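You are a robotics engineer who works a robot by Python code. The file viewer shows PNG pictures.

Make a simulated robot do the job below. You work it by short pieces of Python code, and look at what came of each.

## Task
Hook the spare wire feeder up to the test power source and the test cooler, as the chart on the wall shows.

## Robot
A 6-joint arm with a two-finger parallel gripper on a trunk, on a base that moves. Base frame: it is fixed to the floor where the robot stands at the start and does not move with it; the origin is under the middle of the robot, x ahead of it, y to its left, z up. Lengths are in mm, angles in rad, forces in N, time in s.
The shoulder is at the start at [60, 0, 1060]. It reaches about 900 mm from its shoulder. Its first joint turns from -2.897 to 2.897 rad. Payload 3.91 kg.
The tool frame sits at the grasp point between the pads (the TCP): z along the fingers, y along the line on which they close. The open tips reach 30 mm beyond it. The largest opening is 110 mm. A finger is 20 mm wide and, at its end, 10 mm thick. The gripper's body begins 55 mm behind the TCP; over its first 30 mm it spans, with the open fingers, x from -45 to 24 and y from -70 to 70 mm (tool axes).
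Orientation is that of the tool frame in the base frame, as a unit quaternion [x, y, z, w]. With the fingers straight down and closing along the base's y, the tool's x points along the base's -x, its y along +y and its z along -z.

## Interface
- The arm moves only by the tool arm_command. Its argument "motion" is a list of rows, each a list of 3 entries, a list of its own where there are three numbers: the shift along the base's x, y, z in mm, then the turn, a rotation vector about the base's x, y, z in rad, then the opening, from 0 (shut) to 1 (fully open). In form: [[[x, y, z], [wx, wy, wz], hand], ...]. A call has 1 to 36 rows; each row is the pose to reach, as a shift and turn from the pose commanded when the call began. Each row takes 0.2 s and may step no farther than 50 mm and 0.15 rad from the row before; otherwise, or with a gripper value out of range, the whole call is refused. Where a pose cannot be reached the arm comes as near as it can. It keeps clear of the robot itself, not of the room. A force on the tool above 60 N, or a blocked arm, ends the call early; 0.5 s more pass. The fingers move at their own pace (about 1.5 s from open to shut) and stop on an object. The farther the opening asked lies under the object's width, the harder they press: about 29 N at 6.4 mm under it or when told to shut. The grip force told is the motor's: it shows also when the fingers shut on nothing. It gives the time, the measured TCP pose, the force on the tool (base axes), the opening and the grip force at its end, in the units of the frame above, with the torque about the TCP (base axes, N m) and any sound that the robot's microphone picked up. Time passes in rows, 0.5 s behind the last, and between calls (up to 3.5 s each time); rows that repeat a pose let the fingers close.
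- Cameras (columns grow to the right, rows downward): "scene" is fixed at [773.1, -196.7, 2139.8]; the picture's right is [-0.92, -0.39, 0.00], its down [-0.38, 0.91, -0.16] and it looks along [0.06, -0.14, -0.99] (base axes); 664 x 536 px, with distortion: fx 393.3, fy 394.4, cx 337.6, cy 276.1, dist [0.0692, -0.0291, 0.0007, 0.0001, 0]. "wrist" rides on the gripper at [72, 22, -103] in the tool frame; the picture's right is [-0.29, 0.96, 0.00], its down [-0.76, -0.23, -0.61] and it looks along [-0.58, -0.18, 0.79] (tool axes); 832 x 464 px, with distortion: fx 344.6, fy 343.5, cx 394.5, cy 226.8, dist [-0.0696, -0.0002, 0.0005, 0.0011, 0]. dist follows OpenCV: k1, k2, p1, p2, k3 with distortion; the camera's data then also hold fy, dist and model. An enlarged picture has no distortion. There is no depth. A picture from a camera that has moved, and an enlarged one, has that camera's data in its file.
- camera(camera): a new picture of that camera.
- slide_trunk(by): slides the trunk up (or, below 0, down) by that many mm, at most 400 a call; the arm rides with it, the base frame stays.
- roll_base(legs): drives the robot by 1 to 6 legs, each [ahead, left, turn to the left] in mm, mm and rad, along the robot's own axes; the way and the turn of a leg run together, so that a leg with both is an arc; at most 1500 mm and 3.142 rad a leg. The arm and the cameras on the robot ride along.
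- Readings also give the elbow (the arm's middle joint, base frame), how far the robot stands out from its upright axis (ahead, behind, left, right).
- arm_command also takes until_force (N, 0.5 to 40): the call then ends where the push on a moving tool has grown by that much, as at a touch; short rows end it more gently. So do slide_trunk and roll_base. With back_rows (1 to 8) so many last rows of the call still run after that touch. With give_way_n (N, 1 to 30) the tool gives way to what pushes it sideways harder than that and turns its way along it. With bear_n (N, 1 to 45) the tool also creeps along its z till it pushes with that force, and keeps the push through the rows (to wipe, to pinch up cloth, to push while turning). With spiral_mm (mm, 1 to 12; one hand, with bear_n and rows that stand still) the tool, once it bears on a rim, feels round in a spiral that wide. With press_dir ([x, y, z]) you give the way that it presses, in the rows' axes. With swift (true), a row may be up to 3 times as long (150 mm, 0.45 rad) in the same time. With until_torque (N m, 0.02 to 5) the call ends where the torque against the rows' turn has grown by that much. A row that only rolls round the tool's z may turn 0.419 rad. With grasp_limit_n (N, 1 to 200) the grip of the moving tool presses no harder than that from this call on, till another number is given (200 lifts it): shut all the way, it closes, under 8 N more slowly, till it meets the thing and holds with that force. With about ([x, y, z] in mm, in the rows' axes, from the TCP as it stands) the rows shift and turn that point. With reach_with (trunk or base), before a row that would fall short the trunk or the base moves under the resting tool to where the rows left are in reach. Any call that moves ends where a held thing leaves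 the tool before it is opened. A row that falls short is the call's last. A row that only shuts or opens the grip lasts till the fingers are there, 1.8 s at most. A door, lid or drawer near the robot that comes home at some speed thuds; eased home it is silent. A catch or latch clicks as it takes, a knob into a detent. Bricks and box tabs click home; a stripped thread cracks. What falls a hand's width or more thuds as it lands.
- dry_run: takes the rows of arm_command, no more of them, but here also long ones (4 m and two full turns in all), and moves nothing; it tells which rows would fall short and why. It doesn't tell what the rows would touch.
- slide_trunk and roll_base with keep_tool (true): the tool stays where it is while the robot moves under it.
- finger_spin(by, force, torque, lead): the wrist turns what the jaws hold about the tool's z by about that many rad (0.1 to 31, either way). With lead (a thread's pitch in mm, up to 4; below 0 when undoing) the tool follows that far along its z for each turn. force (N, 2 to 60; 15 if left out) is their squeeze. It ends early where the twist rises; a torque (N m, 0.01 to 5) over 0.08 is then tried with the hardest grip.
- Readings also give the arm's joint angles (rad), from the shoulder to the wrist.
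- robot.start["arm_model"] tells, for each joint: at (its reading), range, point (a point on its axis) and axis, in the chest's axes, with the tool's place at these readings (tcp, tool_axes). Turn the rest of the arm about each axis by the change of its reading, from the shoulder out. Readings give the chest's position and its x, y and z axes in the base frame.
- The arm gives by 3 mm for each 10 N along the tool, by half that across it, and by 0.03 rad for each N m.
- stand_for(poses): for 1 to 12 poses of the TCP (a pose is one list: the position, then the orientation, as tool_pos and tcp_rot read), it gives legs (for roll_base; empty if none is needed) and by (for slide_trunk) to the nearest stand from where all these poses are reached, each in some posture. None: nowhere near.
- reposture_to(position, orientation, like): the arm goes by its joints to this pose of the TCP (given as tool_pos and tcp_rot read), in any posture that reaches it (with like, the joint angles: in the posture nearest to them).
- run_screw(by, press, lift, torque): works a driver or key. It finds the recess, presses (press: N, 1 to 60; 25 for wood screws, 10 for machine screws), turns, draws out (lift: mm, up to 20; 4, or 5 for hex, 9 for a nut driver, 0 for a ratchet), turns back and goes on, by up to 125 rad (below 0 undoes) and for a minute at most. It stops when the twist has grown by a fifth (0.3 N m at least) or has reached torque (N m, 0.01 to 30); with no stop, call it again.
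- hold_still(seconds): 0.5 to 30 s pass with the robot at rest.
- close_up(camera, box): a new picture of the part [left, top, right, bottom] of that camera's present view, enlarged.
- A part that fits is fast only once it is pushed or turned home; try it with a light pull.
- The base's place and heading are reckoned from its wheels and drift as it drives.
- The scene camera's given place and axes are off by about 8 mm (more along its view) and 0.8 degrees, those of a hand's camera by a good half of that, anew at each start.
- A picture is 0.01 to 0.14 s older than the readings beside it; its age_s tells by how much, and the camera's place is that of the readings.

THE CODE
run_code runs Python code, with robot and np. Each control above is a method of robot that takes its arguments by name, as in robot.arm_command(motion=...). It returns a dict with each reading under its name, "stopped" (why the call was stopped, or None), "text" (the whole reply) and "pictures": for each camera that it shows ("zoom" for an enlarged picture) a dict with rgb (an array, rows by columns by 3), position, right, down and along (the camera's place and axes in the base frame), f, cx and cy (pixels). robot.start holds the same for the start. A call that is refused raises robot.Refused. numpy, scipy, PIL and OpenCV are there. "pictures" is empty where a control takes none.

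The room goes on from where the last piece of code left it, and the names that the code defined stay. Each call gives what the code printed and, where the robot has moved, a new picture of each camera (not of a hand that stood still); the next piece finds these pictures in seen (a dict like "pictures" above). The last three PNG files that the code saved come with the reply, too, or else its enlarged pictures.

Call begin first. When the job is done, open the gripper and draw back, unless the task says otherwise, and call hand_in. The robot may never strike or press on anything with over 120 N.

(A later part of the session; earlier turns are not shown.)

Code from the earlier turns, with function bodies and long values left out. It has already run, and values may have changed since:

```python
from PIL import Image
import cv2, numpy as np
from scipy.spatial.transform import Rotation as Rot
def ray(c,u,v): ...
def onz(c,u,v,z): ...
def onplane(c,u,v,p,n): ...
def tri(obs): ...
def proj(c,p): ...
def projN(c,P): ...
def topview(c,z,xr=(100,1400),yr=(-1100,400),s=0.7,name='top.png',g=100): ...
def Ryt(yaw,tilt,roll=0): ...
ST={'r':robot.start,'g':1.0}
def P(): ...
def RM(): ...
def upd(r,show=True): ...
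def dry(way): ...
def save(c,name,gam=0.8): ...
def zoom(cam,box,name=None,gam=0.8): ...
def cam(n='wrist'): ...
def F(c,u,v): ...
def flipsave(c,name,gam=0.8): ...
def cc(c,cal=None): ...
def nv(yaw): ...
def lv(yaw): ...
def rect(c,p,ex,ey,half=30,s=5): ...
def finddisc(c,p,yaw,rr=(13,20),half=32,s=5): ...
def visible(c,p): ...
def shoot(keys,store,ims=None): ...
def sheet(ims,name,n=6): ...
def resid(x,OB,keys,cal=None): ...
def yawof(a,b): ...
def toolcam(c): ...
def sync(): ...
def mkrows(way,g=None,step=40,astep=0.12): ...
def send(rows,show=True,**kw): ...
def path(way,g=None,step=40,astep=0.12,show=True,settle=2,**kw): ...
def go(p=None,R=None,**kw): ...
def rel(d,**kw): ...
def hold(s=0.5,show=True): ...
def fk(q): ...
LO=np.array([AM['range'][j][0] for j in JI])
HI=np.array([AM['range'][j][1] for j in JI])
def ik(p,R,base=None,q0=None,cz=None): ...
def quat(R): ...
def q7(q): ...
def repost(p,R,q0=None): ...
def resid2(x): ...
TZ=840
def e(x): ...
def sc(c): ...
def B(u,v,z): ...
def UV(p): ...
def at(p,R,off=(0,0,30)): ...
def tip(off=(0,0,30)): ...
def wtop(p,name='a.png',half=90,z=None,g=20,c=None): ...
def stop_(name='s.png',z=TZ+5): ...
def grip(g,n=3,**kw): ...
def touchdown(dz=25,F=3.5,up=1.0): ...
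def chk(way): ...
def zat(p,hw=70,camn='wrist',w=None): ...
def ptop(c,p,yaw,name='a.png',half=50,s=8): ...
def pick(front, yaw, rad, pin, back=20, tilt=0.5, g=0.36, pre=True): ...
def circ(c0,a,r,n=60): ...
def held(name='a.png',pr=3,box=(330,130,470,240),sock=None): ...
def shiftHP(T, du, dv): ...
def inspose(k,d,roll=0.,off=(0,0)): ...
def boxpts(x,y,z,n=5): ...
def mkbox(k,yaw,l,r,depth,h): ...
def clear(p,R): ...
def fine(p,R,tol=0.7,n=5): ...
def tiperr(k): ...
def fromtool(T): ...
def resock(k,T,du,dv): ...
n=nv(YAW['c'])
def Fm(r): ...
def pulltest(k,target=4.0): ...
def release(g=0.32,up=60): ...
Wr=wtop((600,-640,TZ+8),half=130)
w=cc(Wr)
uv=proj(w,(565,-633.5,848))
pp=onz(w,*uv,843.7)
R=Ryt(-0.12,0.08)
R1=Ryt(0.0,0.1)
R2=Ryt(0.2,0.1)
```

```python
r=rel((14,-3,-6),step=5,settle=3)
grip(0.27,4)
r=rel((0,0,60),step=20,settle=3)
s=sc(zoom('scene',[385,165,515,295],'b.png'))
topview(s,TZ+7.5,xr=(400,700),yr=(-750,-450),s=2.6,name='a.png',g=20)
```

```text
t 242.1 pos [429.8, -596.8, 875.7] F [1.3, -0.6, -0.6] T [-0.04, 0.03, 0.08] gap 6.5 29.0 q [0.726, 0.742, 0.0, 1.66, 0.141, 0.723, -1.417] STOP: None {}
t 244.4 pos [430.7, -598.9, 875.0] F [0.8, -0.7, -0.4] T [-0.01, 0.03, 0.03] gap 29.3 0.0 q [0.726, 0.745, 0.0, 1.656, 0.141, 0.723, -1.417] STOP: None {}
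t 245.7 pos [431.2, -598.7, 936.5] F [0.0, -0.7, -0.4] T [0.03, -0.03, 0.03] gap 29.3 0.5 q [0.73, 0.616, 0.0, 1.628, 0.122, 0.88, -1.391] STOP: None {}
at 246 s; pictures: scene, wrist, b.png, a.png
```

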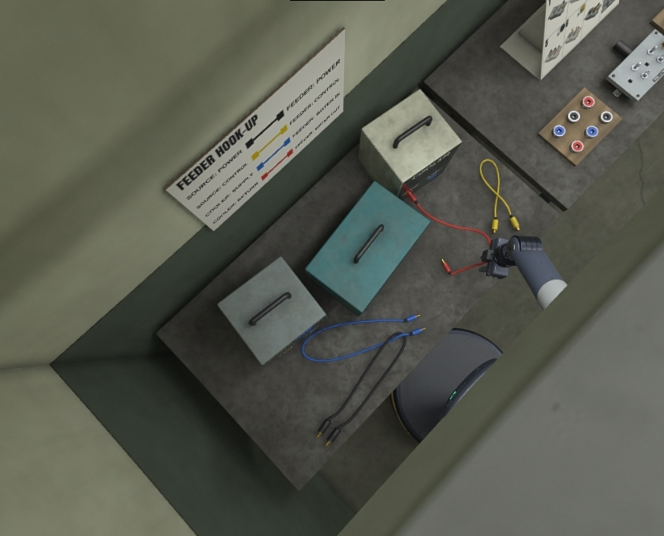

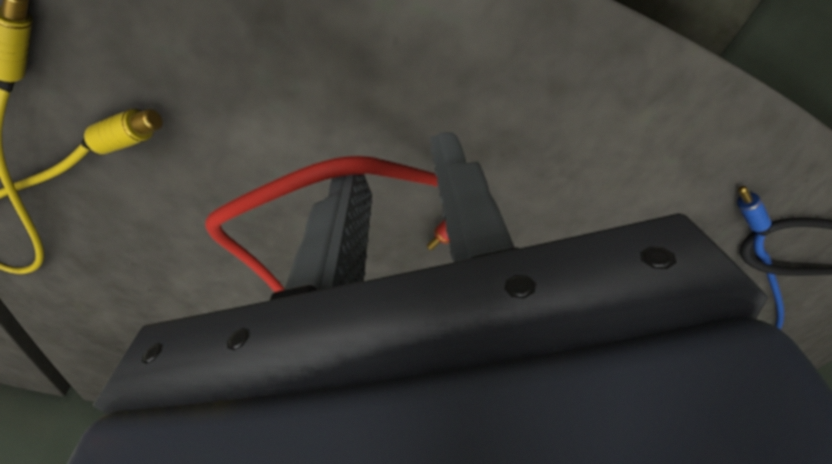

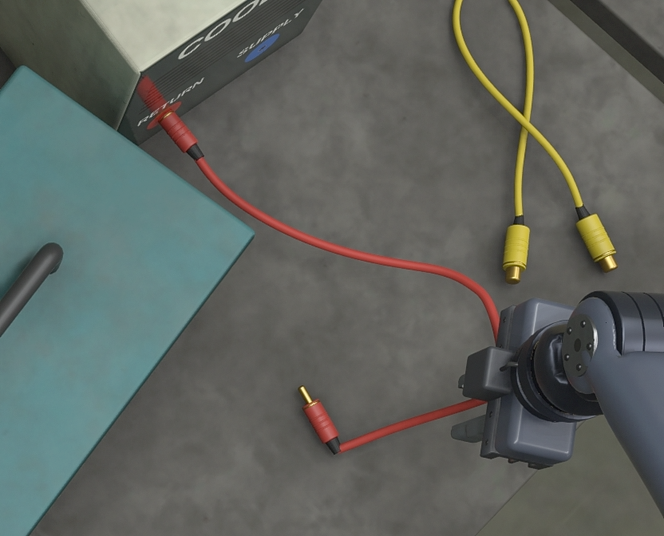

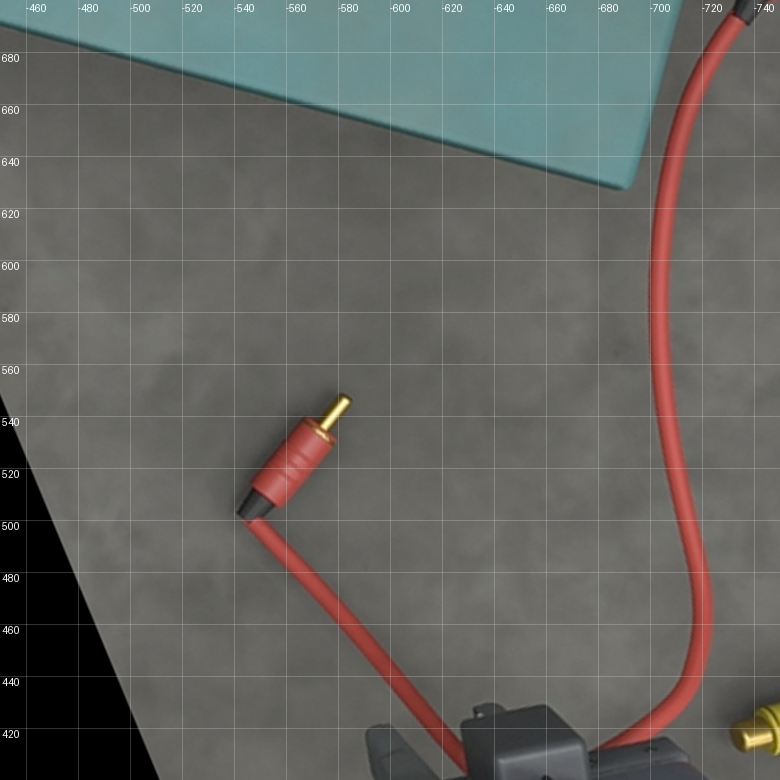

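```python
r=rel((0,0,70),step=15,settle=3)
R=Ryt(-0.7,0.1);pc=np.array([522,-563,TZ+7.5])
r=path(chk([(at(pc+[0,0,130],R),R),(at(pc+10*nv(-0.7)+[0,0,70],R),R)]),g=0.55,step=25,settle=4)
c=zat(pc,120);ptop(c,pc,-0.7)
```

```text
t 247.5 pos [429.8, -597.7, 1006.1] F [0.8, -0.1, -1.0] T [0.0, -0.02, 0.0] gap 29.3 0.2 q [0.731, 0.494, 0.0, 1.564, 0.108, 1.063, -1.368] STOP: None {}
t 251.1 pos [525.6, -567.0, 947.4] F [-0.1, 0.0, 0.1] T [0.02, 0.0, 0.02] gap 59.9 0.1 q [0.478, 0.623, 0.0, 1.573, 0.026, 0.852, -0.183] STOP: None {}
at 251 s; pictures: scene, wrist, a.png
```

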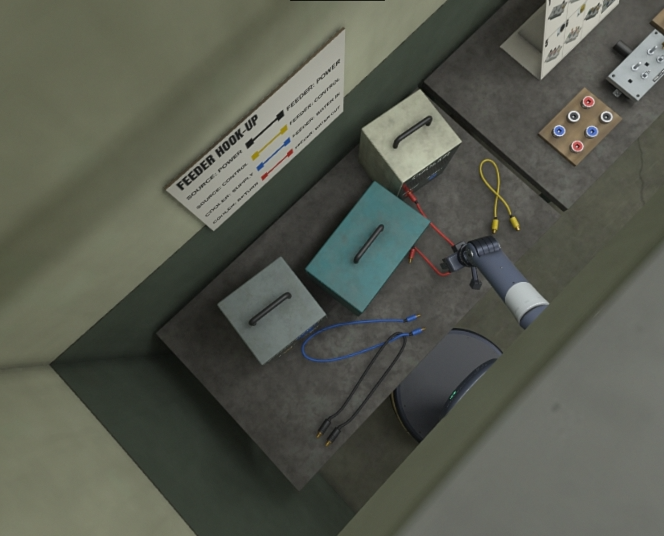

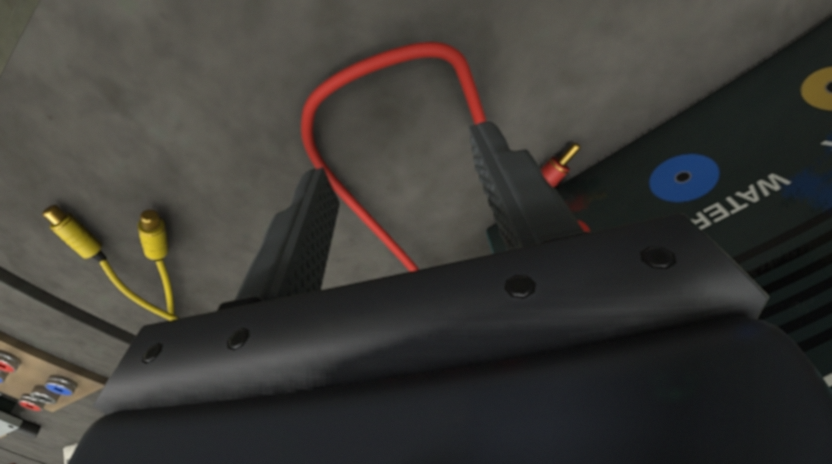

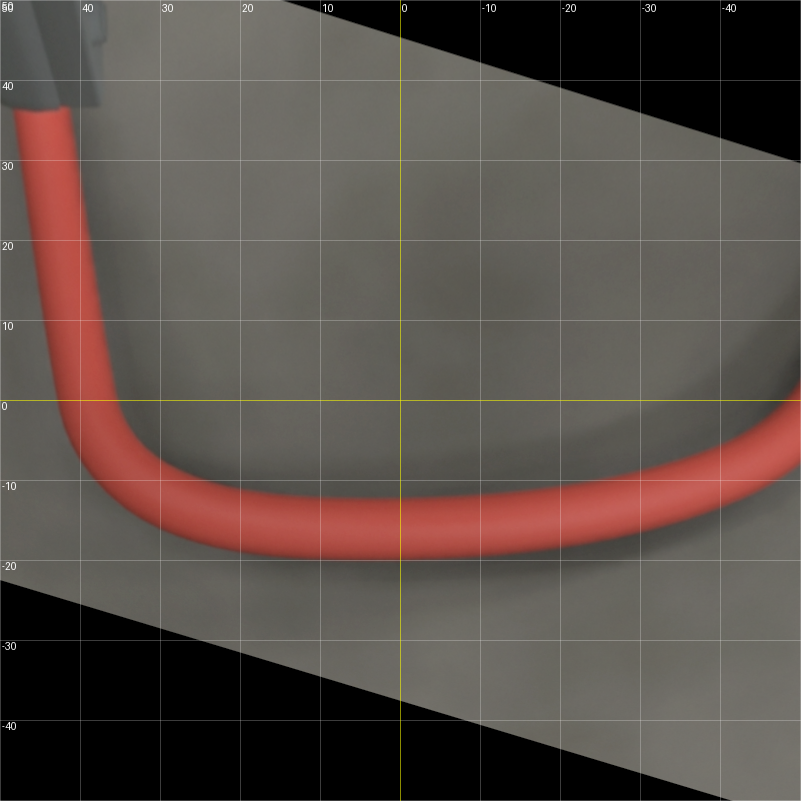

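```python
R=Ryt(-0.25,0.15)
r=path(chk([(at((570,-560,960),R),R)]),g=0.9,step=25,settle=4)
Wr=wtop((600,-590,TZ+7),half=130);
```

```text
t 252.8 pos [564.9, -557.6, 990.0] F [-0.7, 0.6, 0.1] T [-0.01, -0.01, 0.0] gap 99.2 0.0 q [0.428, 0.583, 0.0, 1.487, 0.099, 0.948, -0.613] STOP: None {}
at 253 s; pictures: scene, wrist, a.png
```

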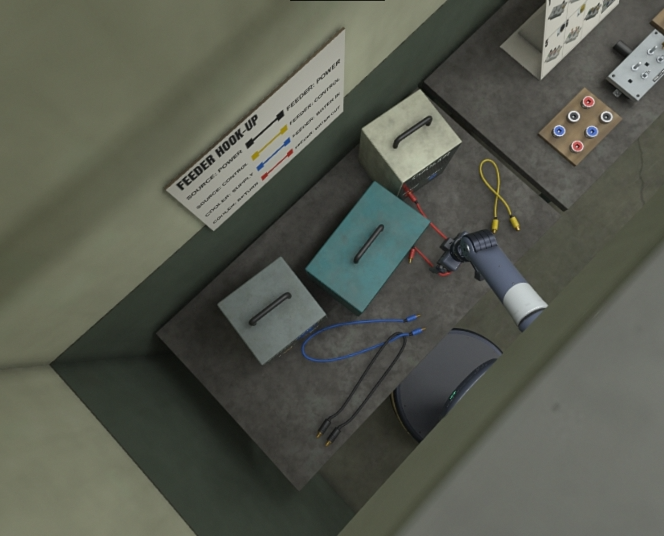

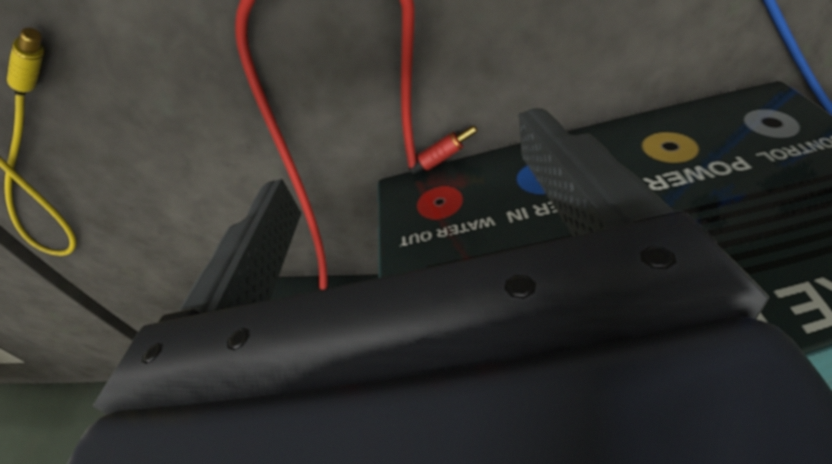

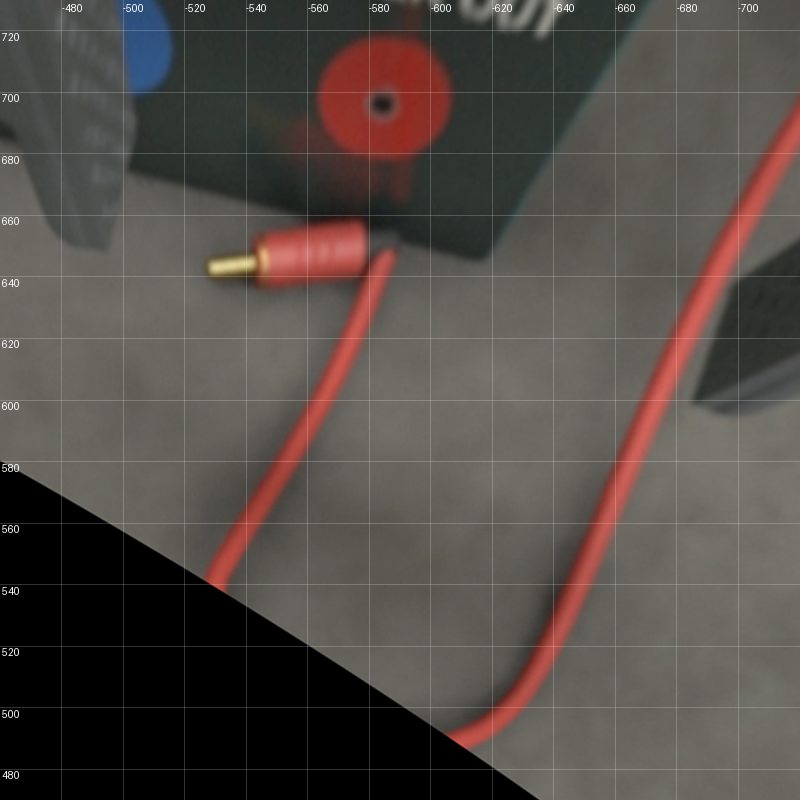

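```python
w=cc(Wr);pp=onz(w,*proj(w,(595,-562,847)),843.7);print(pp)
R=Ryt(-0.52,0.12);print(clear(at(pp,R),R))
path(chk([(at(pp+[0,0,50],R),R),(at(pp+[0,0,10],R),R)]),g=0.27,step=20)
touchdown(20)
grip(0.0,5)
assert 3<ST['r']['finger_gap']<9
way=[]
for (x,y,yw) in[(585,-556,-0.45),(555,-535,0.0),(530,-515,0.5),(510,-500,1.0),(495,-490,1.45)]:
    R=Ryt(yw,0.05);way.append((at((x,y,850),R),R))
r=path(chk(way),step=10,astep=0.09,settle=6);print(r['text'])
zoom('scene',[385,200,515,330],'b.png');
```

```text
[ 596.469 -562.598  843.7  ]
{'body': (31, 'f'), 'bump': (23, 'f'), 'cam': (99, 'f'), 'wrist': (26, 'f')}
t 254.6 pos [593.4, -562.2, 883.0] F [0.1, -0.1, 0.1] T [0.02, -0.01, 0.02] gap 29.6 0.1 q [0.375, 0.824, 0.0, 1.454, 0.051, 0.747, -0.279] STOP: None {}
t 256.8 pos [592.7, -561.0, 871.0] F [0.3, -0.7, 0.0] T [-0.01, 0.02, 0.0] gap 29.6 0.0 q [0.375, 0.846, 0.0, 1.461, 0.052, 0.717, -0.279] STOP: stopped in row 8: the force on the tool changed by as much as was asked; the commanded pose now lies on the row's line, as far along as the tool got {}
low corner z 840.0263062659578
t 257.6 pos [593.0, -561.4, 872.6] F [0.0, -0.3, 0.1] T [-0.02, 0.01, 0.0] gap 29.6 0.1 q [0.375, 0.846, 0.0, 1.461, 0.052, 0.719, -0.279] STOP: None {}
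t 259.2 pos [593.1, -561.5, 872.6] F [-0.1, 0.7, 0.4] T [-0.02, -0.08, -0.02] gap 6.3 28.9 q [0.375, 0.846, 0.0, 1.459, 0.052, 0.721, -0.281] STOP: None {}
t 265.5 pos [494.8, -491.1, 879.7] F [0.1, -0.2, -0.5] T [-0.01, 0.02, -0.06] gap 6.3 29.0 q [0.421, 0.672, 0.0, 1.782, 0.063, 0.723, -2.304] STOP: None {}
clock: 265.5
tool_pos: [494.8, -491.1, 879.7]
tcp_rot: [-0.663, 0.748, 0.017, 0.019]
contact_force: [0.1, -0.2, -0.5]
mean force: [-0.45, -0.02, -0.22]
torque: [-0.01, 0.02, -0.06]
finger_gap: 6.3
grasp_force: 29.0
joint angles: [0.421, 0.672, 0.0, 1.782, 0.063, 0.723, -2.304]
elbow: [359.8, -365.8, 1364.4]
joints allow a turn about the tool's z of: [5.236, -0.698]
trunk travel left (down, up): [-500.0, 90.0]
robot x, y, heading: [164.2, -194.7, -0.388]
stands out: [479.0, 296.0, 296.0, 296.0]
chest position: [165.2, -194.2, 1060.1]
chest axes: [[0.9266, -0.376, -0.0006], [0.376, 0.9266, 0.0], [0.0006, -0.0002, 1.0]]
at 266 s; pictures: scene, wrist, b.png
```

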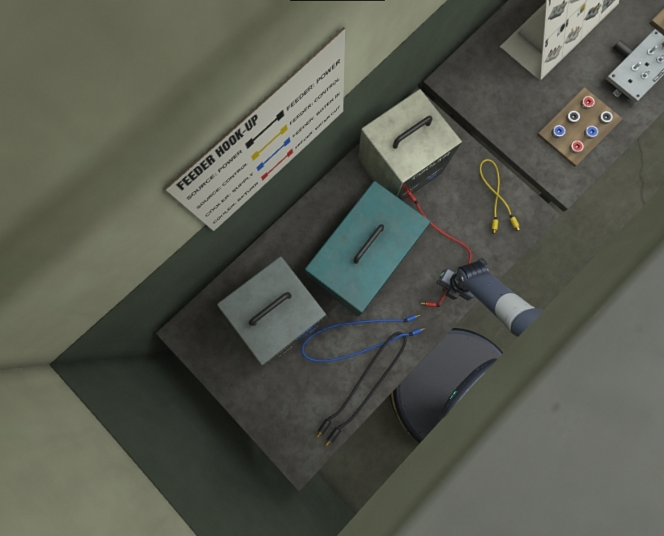

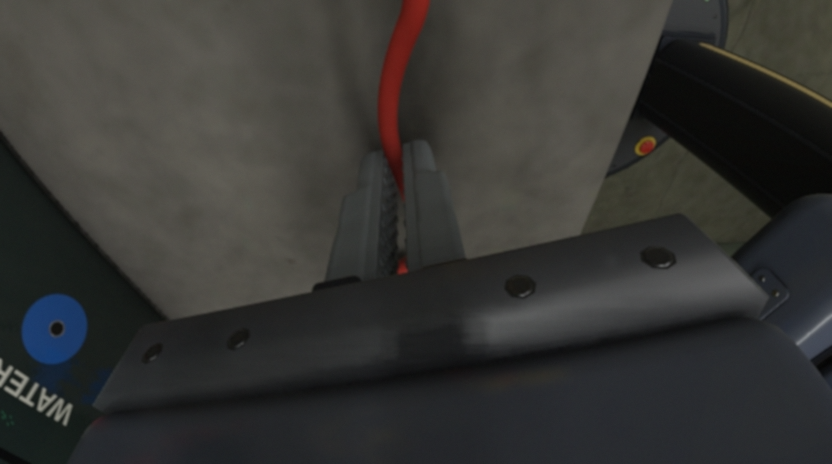

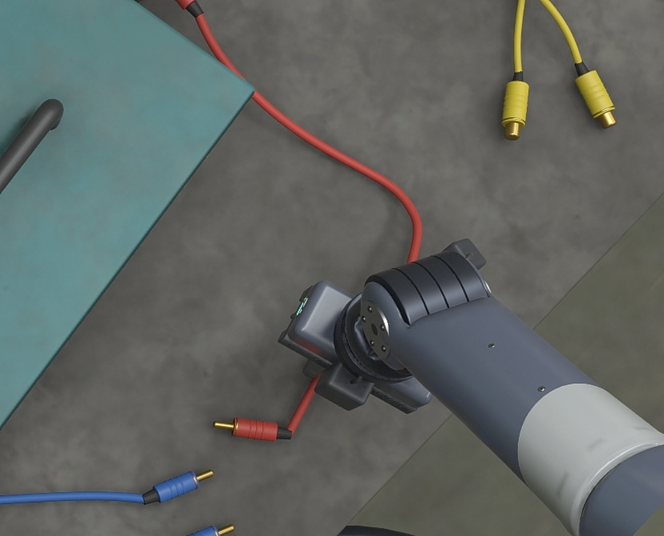

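```python
hold(4)
r=rel((0,0,-6),step=5,settle=2)
send([[[0,0,0],[0,0,0],g] for g in np.linspace(0.1,0.7,10).tolist()]);ST['g']=0.7
hold(2)
zoom('scene',[385,200,515,330],'b.png');
```

```text
t 269.5 pos [494.8, -491.1, 879.7] F [0.5, 0.3, -0.6] T [-0.03, -0.02, -0.07] gap 6.3 28.6 q [0.421, 0.672, 0.0, 1.782, 0.063, 0.723, -2.304] STOP: None {}
t 270.4 pos [494.4, -492.0, 874.1] F [0.0, 0.0, 0.6] T [-0.01, -0.02, -0.06] gap 6.3 29.2 q [0.422, 0.684, 0.0, 1.785, 0.065, 0.707, -2.306] STOP: None {}
t 275.2 pos [494.7, -492.3, 874.5] F [0.3, 0.1, -0.3] T [0.0, 0.02, -0.04] gap 76.8 0.4 q [0.419, 0.684, 0.0, 1.78, 0.058, 0.714, -2.3] STOP: None {}
t 277.2 pos [494.7, -492.4, 874.6] F [0.7, 0.2, -0.2] T [0.01, 0.0, -0.01] gap 76.8 0.1 q [0.419, 0.684, 0.0, 1.78, 0.058, 0.714, -2.3] STOP: None {}
at 277 s; pictures: scene, wrist, b.png
```

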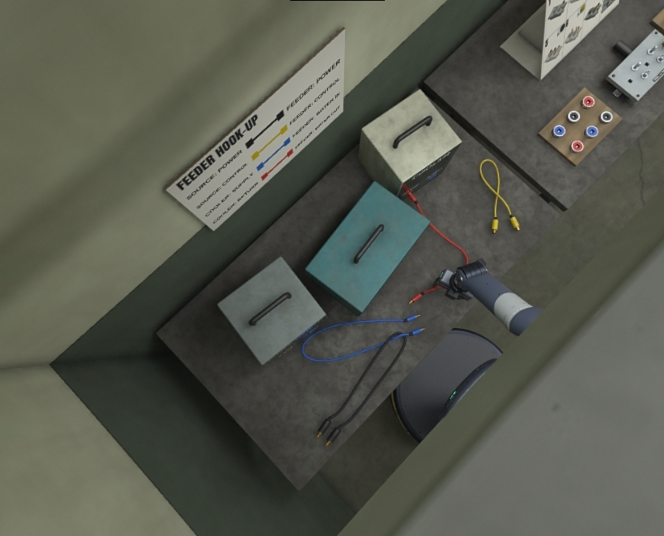

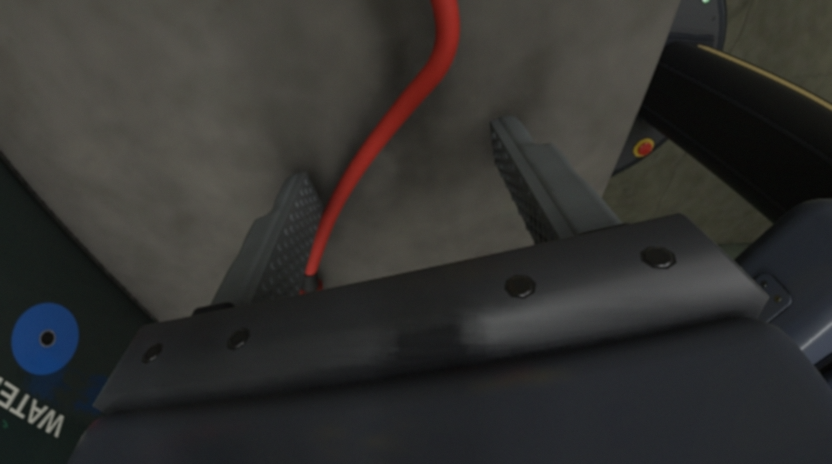

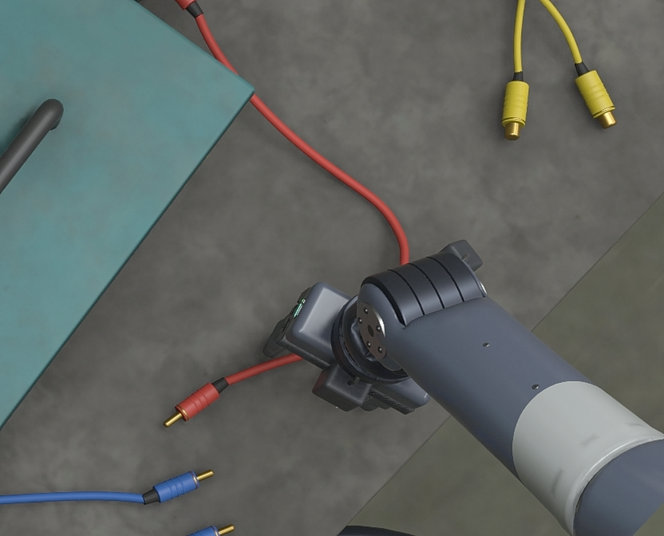

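```python
ims=[]
for i in range(3):
    r=rel((14,-2,0),step=4,settle=3)
    s=sc(zoom('scene',[385,220,495,330]));topview(s,TZ+7.5,xr=(420,720),yr=(-650,-350),s=1.4,name='t.png',g=50);ims.append(np.array(Image.open('t.png'))[...,:3])
sheet(ims,'a.png',3)
```

```text
t 278.7 pos [509.6, -492.3, 874.1] F [0.4, 0.4, 0.1] T [-0.01, 0.02, -0.02] gap 76.8 0.2 q [0.396, 0.705, 0.0, 1.742, 0.058, 0.731, -2.278] STOP: None {}
t 280.3 pos [523.3, -495.3, 874.0] F [1.0, 0.1, 1.1] T [-0.03, -0.01, -0.02] gap 76.8 0.4 q [0.379, 0.723, 0.0, 1.702, 0.056, 0.754, -2.257] STOP: None {}
t 281.8 pos [536.5, -496.6, 874.3] F [-0.2, -0.9, -0.1] T [-0.01, -0.02, -0.01] gap 76.8 0.2 q [0.36, 0.742, 0.0, 1.662, 0.056, 0.773, -2.238] STOP: None {}
at 282 s; pictures: scene, wrist, t.png, a.png
```

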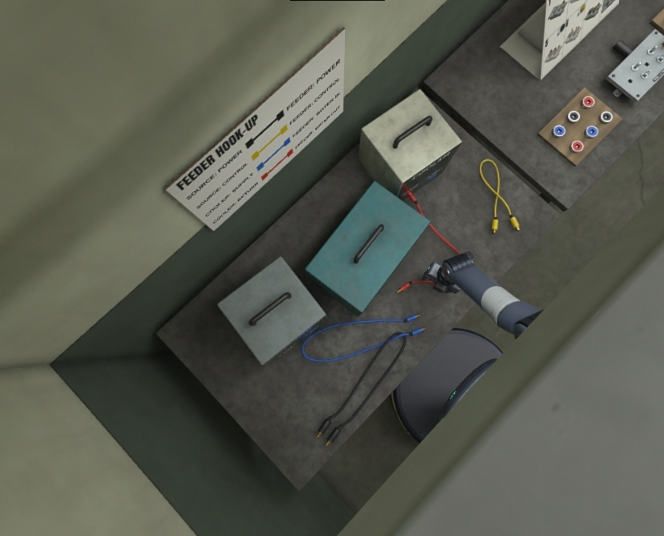

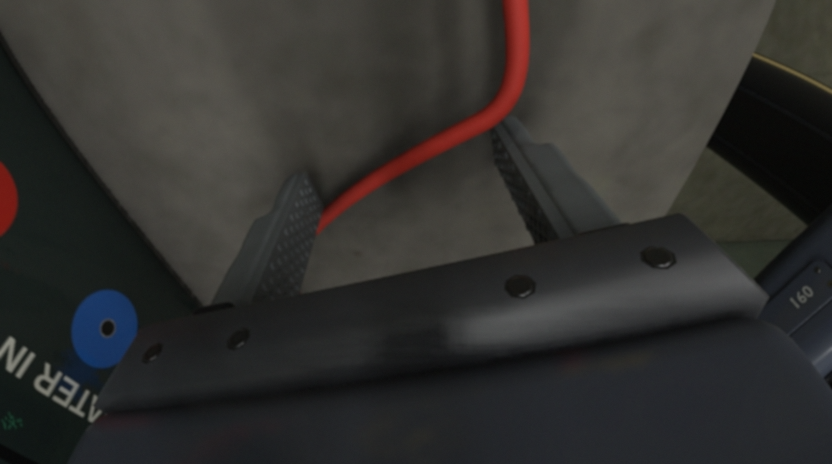

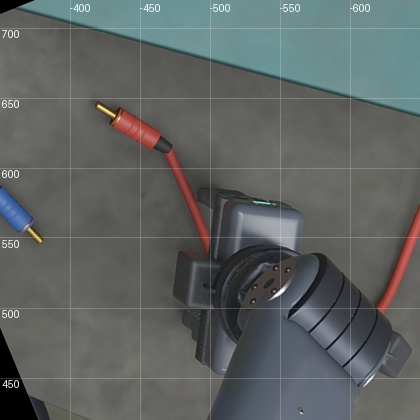

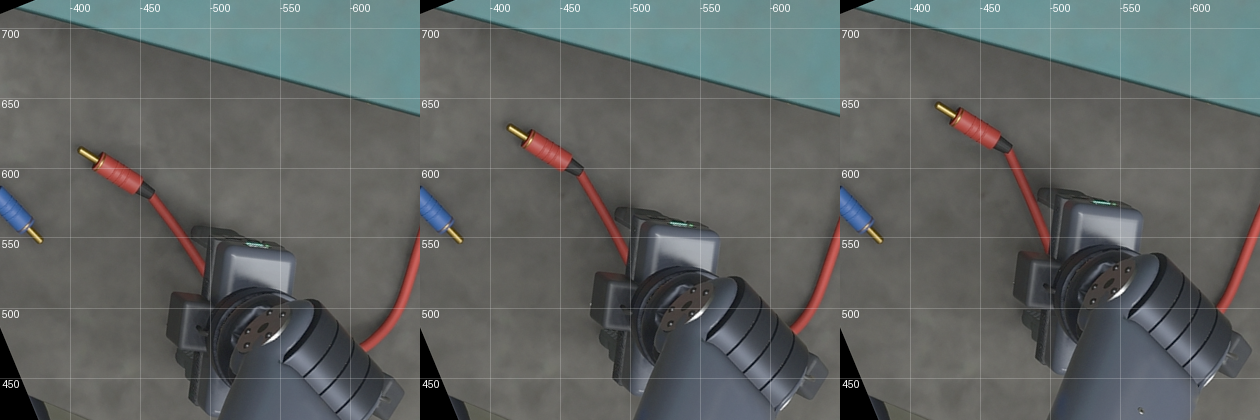

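```python
wtop((520,-520,TZ+5),half=100,g=20);print(tip())
```

```text
[ 536.588 -495.076  844.339]
at 282 s; pictures: a.png
```

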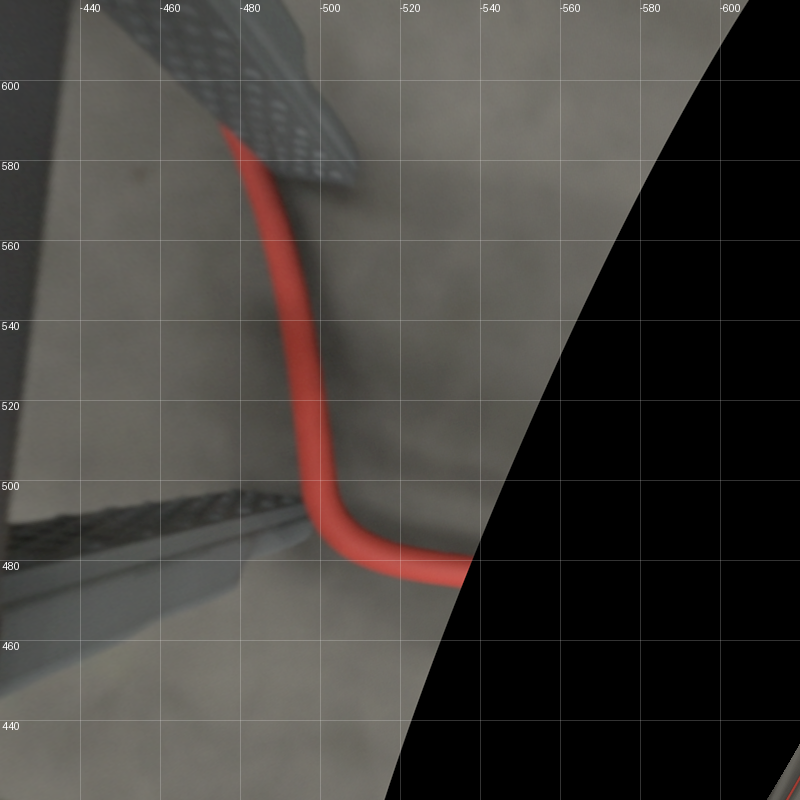

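```python
r=rel((0,0,25),step=4,settle=3)
r=rel((-10,0,75),step=12,settle=3)
hold(2)
s=sc(zoom('scene',[385,220,495,330]));topview(s,TZ+7.5,xr=(420,720),yr=(-650,-350),s=2.6,name='a.png',g=20)
```

```text
t 283.9 pos [538.7, -497.0, 900.3] F [0.1, -0.8, -0.4] T [-0.01, 0.01, -0.02] gap 76.8 0.5 q [0.358, 0.686, 0.0, 1.653, 0.052, 0.838, -2.231] STOP: None {}
t 286.0 pos [527.0, -495.2, 974.2] F [0.2, 0.2, 0.3] T [0.01, 0.03, -0.01] gap 76.7 0.1 q [0.372, 0.524, 0.0, 1.63, 0.045, 1.023, -2.234] STOP: None {}
t 288.0 pos [527.0, -495.2, 974.2] F [0.4, 0.8, 1.1] T [0.02, -0.01, 0.01] gap 76.7 0.0 q [0.372, 0.525, 0.0, 1.63, 0.045, 1.023, -2.234] STOP: None {}
at 288 s; pictures: scene, wrist, a.png
```

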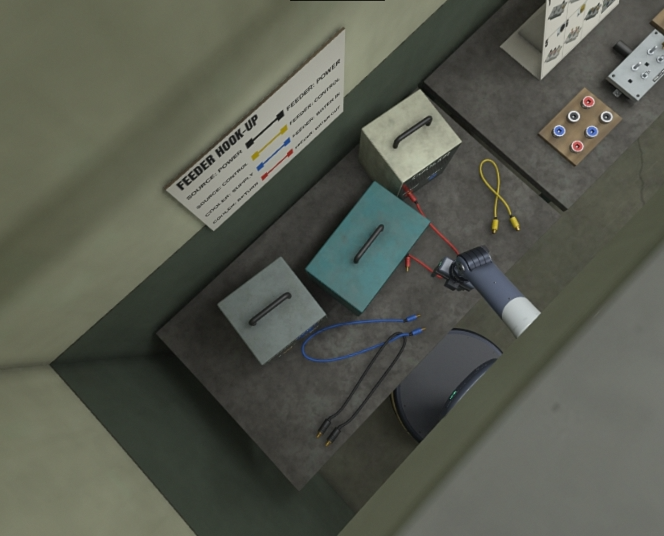

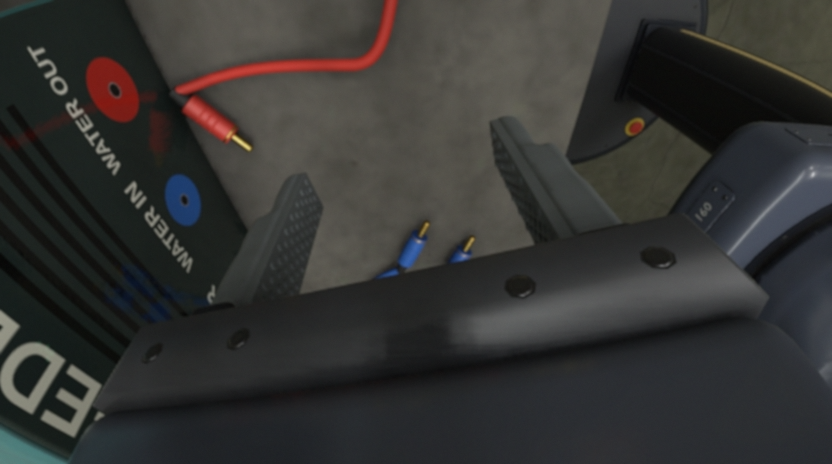

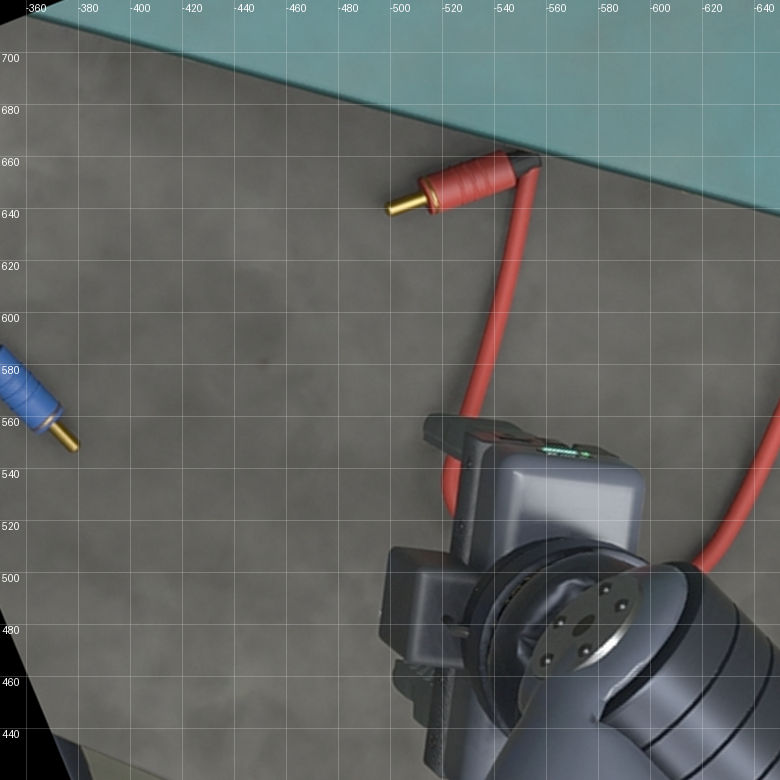

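```python
w=cc(seen['wrist']);print([onz(w,*p,843.7) for p in[(372,62),(345,65),(300,66),(390,10)]])
pp=np.array([547,-524,843.7]);R=Ryt(-3.3,-0.1)
print(clear(at(pp,R),R),ik(at(pp,R),R,q0=[0.4,0.7,1.5,0,0.8,2.5]))
way=[(at((500,-510,980),Ryt(y,0)),Ryt(y,0)) for y in(1.0,-0.5,-2.0,-3.3)]+[(at(pp+[0,0,50],R),R)]
r=path(chk(way),g=0.27,step=25,astep=0.14,settle=4)
wtop(pp,half=60,g=10);
```

```text
[array([ 533.235, -514.966,  843.7  ]), array([ 549.535, -520.272,  843.7  ]), array([ 575.707, -531.557,  843.7  ]), array([ 511.144, -537.153,  843.7  ])]
{'body': (86, 't'), 'bump': (84, 't'), 'cam': (27, 'f'), 'wrist': (87, 'f')} (array([0.395, 0.75 , 1.657, 0.096, 0.655, 2.443]), 0.0)
would fall short: row 5, 6, 7, 8 (row 5: joint 6 at its end (1 is at the shoulder); short by 1.0 mm and 2.077 rad; another posture of the arm reaches the last pose; with reach_with the robot looks for a place from which the rows are in reach)
Traceback (most recent call last):
  File "code51", line 6, in <module>
    r=path(chk(way),g=0.27,step=25,astep=0.14,settle=4)
           ~~~^^^^^
  File "code22", line 4, in chk
    if 'every row' not in r['text']: print(r['text']);raise RuntimeError('reach')
                                                      ^^^^^^^^^^^^^^^^^^^^^^^^^^^
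RuntimeError: reach
at 288 s; pictures: scene, wrist
```

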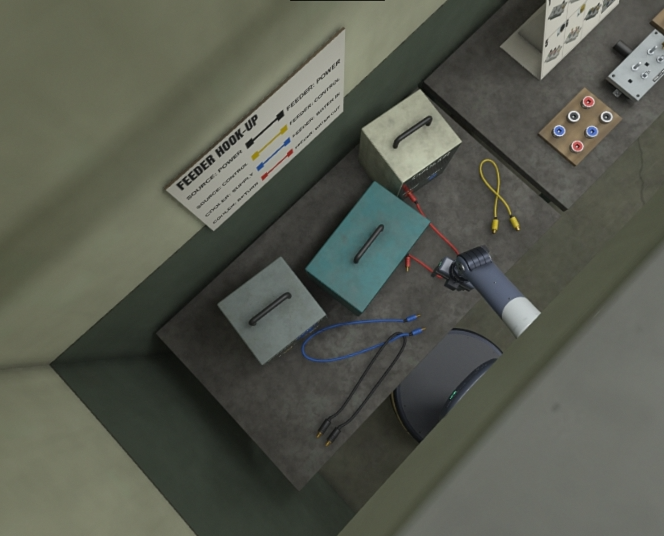

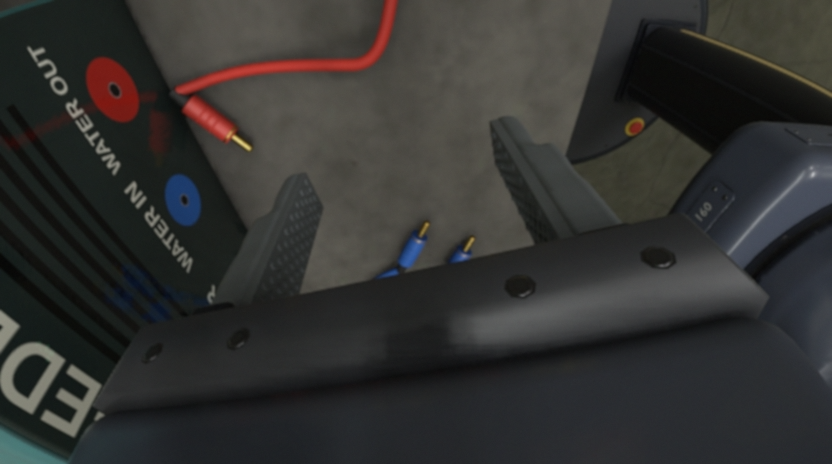

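```python
def interp(way,step=40,astep=0.12):
    pp=ST['cp'];Rp=ST['cR'];out=[]
    for p,R in way:
        p=pp if p is None else np.array(p,float);R=Rp if R is None else R
        w=Rot.from_matrix(R@Rp.T).as_rotvec()
        n=max(1,int(np.ceil(max(np.linalg.norm(p-pp)/step,np.linalg.norm(w)/astep))))
        out+=[(pp+(p-pp)*i/n,Rot.from_rotvec(w*i/n).as_matrix()@Rp) for i in range(1,n+1)]
        pp=p;Rp=R
    return out
def chk(way,minc=8):
    q=np.clip(np.delete(ST['r']['joint angles'],2),LO+1e-3,HI-1e-3);worst=(999,)
    for p,R in interp(way,30,0.15):
        q2,e=ik(p,R,q0=q)
        if e>1 or q2[2]<0.12 or np.abs(q2-q).max()>0.7: print('REACH',p,q,q2,e);raise RuntimeError('reach')
        q=np.clip(q2,LO+1e-3,HI-1e-3);c=clear(p,R);m=min((v[0],k,v[1]) for k,v in c.items());worst=min(worst,m+(tuple(p.round()),))
    print('chk ok',q,worst[:3])
    if worst[0]<minc: print(worst);raise RuntimeError('clear')
    return way
def path(way,g=None,step=40,astep=0.12,show=True,settle=2,**kw):
    if g is not None: ST['g']=g
    ab=interp(way,step,astep);ab+=[ab[-1]]*settle
    while ab:
        rr=[]
        for p,R in ab[:36]:
            w=Rot.from_matrix(R@ST['cR'].T).as_rotvec()
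            if np.linalg.norm(w)>2.4: break
            rr.append([(p-ST['cp']).tolist(),w.tolist(),ST['g']])
        ab=ab[len(rr):]
        r=send(rr,show and not ab,**kw)
        if r['stopped']: print('STOPPED',r['stopped'],r['tool_pos'],r['contact_force']);break
    return r
pp=np.array([548,-520,843.7]);R=Ryt(-3.45,-0.1)
way=[(at((490,-510,980),Ryt(y,0)),Ryt(y,0)) for y in(1.0,-0.5,-2.0,-3.3)]+[(at(pp+[0,0,50],R),R)]
r=path(chk(way),g=0.27,step=25,astep=0.14,settle=4)
wtop(pp,half=60,g=10);
```

```text
chk ok [0.38  0.635 1.653 0.064 0.764 2.638] (32, 'cam', 'f')
t 297.9 pos [545.5, -520.4, 924.5] F [0.5, 0.1, -0.2] T [-0.02, 0.02, 0.01] gap 30.0 0.0 q [0.386, 0.63, 0.0, 1.651, 0.066, 0.775, 2.634] STOP: None {}
at 298 s; pictures: scene, wrist, a.png
```

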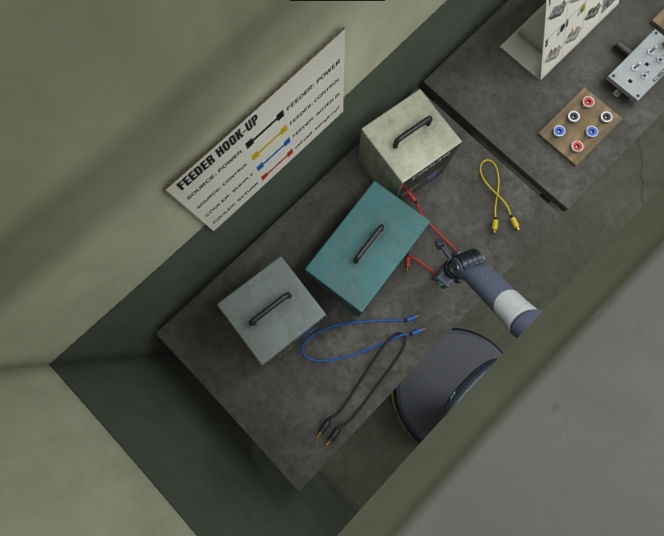

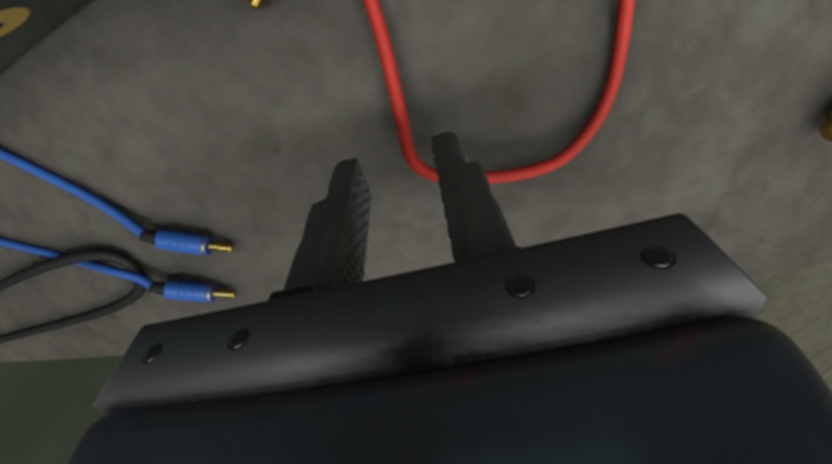

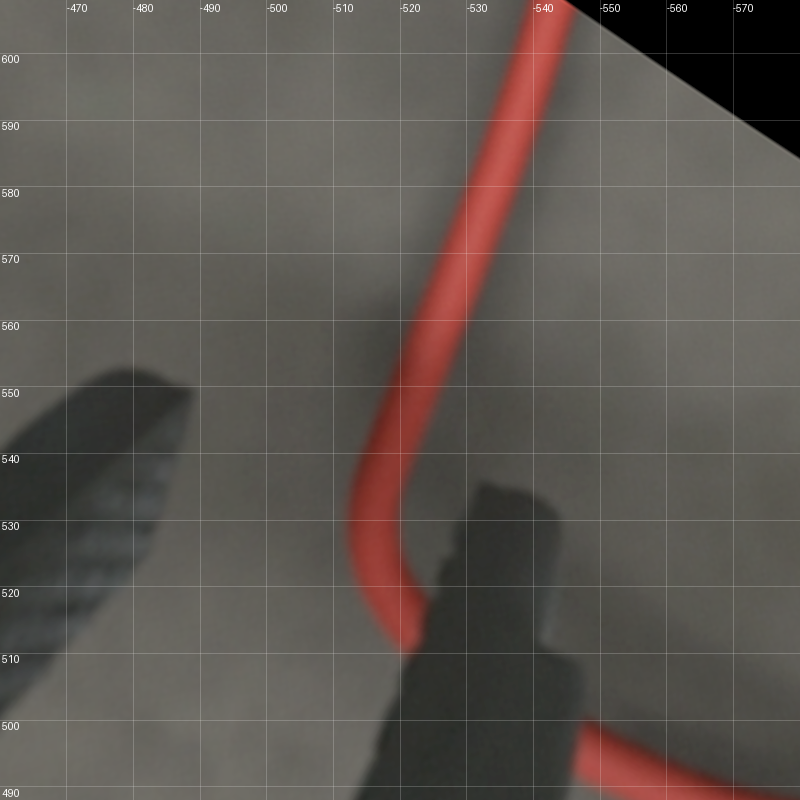

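```python
pp=np.array([544,-520,843.7]);R=Ryt(-3.49,-0.08)
path(chk([(at(pp+[0,0,10],R),R)]),step=20)
touchdown(20)
grip(0.0,5)
assert 3<ST['r']['finger_gap']<9
way=[]
for (x,y,z,yw) in[(535,-520,860,-3.45),(500,-525,900,-2.8),(480,-535,905,-1.8),(465,-545,905,-0.8),(455,-545,905,0.0)]:
    R=Ryt(yw,0.0);way.append((at((x,y,z),R),R))
r=path(chk(way),step=12,astep=0.1,settle=6);print(Fm(r))
zoom('scene',[385,170,545,330],'b.png');
```

```text
chk ok [0.38  0.722 1.665 0.052 0.682 2.683] (32, 'cam', 'f')
t 299.0 pos [542.4, -518.9, 884.6] F [0.7, -1.0, 0.4] T [-0.04, 0.0, 0.01] gap 30.0 0.1 q [0.382, 0.717, 0.0, 1.67, 0.052, 0.684, 2.679] STOP: None {}
t 301.3 pos [541.5, -518.7, 870.0] F [-0.6, -0.6, 2.1] T [0.04, 0.02, 0.03] gap 30.0 0.1 q [0.384, 0.747, 0.0, 1.674, 0.052, 0.651, 2.677] STOP: stopped in row 9: the force on the tool changed by as much as was asked; the commanded pose now lies on the row's line, as far along as the tool got {}
STOPPED stopped in row 9: the force on the tool changed by as much as was asked; the commanded pose now lies on the row's line, as far along as the tool got [541.5, -518.7, 870.0] [-0.6, -0.6, 2.1]
low corner z 839.3203229744662
t 301.9 pos [543.5, -518.8, 870.7] F [-0.7, 0.2, 0.3] T [0.01, -0.02, 0.02] gap 30.0 0.2 q [0.384, 0.745, 0.0, 1.672, 0.054, 0.653, 2.676] STOP: None {}
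t 303.5 pos [543.4, -518.2, 871.3] F [0.0, 0.3, 0.2] T [0.0, -0.04, 0.04] gap 6.4 28.5 q [0.382, 0.744, 0.0, 1.672, 0.052, 0.654, 2.683] STOP: None {}
chk ok [ 0.56   0.566  1.723 -0.     0.853 -0.948] (33, 'cam', 'f')
t 312.9 pos [455.6, -545.7, 936.4] F [-0.2, -0.1, 0.0] T [0.0, -0.09, 0.03] gap 6.0 28.6 q [0.564, 0.56, 0.0, 1.726, 0.0, 0.855, -0.944] STOP: None {}
[ 0.09  0.08 -0.17]
at 314 s; pictures: scene, wrist, b.png
```

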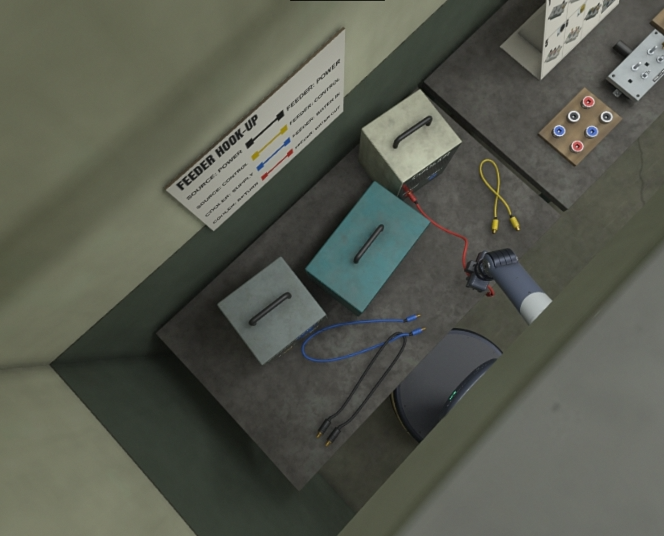

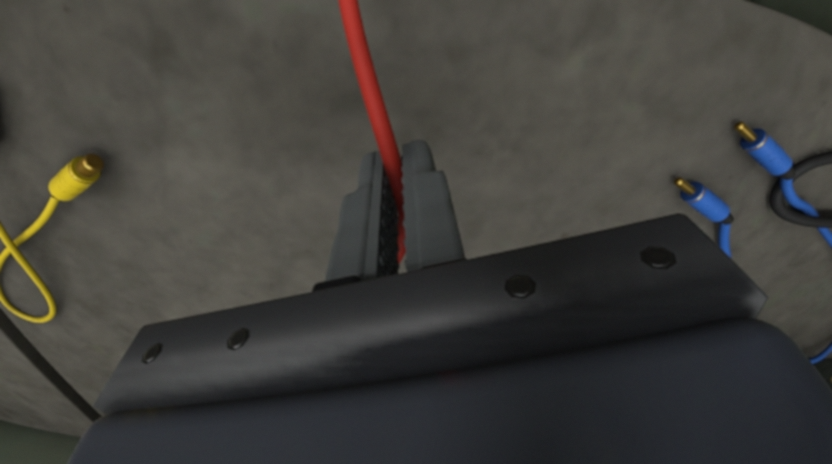

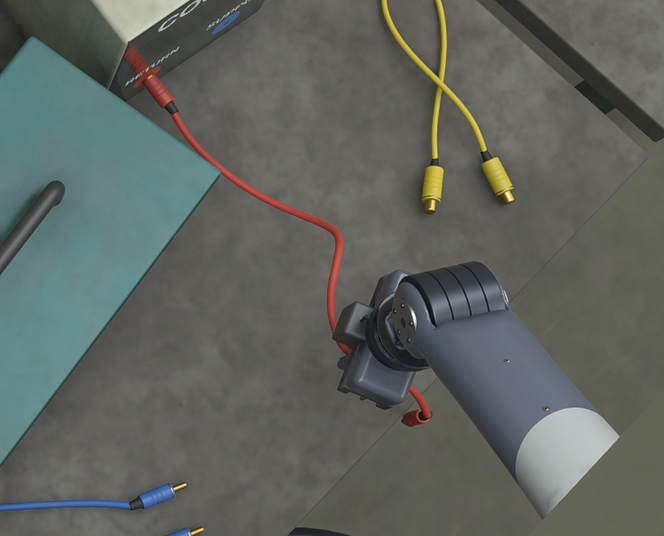

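```python
go(None,Ryt(0.3,0),settle=2,show=False)
d=np.array([-0.8,0.6,0])
for i in range(14):
    r=rel(d*5,step=3,settle=5,show=False);f_=Fm(r);print(P(),f_,r['torque'],r['finger_gap'])
    if -f_@d>2.6: break
hold(2)
zoom('scene',[385,170,545,330],'b.png');
```

```text
[ 451.6 -541.4  936. ] [ 0.17 -0.43 -0.18] [-0.02, -0.06, -0.01] 6.0
[ 448.4 -539.2  936.5] [ 0.42  0.04 -0.47] [-0.01, -0.04, 0.0] 6.0
[ 443.3 -534.3  935.5] [ 0.1  -0.58 -0.5 ] [0.02, -0.06, -0.04] 6.0
[ 439.4 -533.5  935. ] [ 0.75 -0.48 -0.5 ] [0.0, -0.08, -0.01] 6.0
[ 435.6 -530.7  935.1] [ 0.6  -0.49 -0.3 ] [0.04, -0.08, -0.02] 6.0
[ 431.2 -526.7  936.5] [ 0.73 -0.6  -0.61] [0.03, -0.06, 0.0] 6.0
[ 426.8 -524.3  935. ] [ 0.93 -0.64 -0.57] [0.02, -0.09, 0.0] 6.0
[ 424.1 -520.7  936.4] [ 1.32 -0.88 -0.89] [-0.01, -0.1, -0.04] 6.0
[ 419.4 -517.6  935.3] [ 2.1  -1.92 -0.82] [-0.02, -0.13, -0.06] 6.0
t 331.8 pos [419.3, -517.6, 935.2] F [1.7, -1.7, -1.2] T [0.0, -0.08, -0.06] gap 6.0 29.2 q [0.602, 0.475, 0.0, 1.871, 0.0, 0.794, -1.276] STOP: None {}
at 332 s; pictures: scene, wrist, b.png
```

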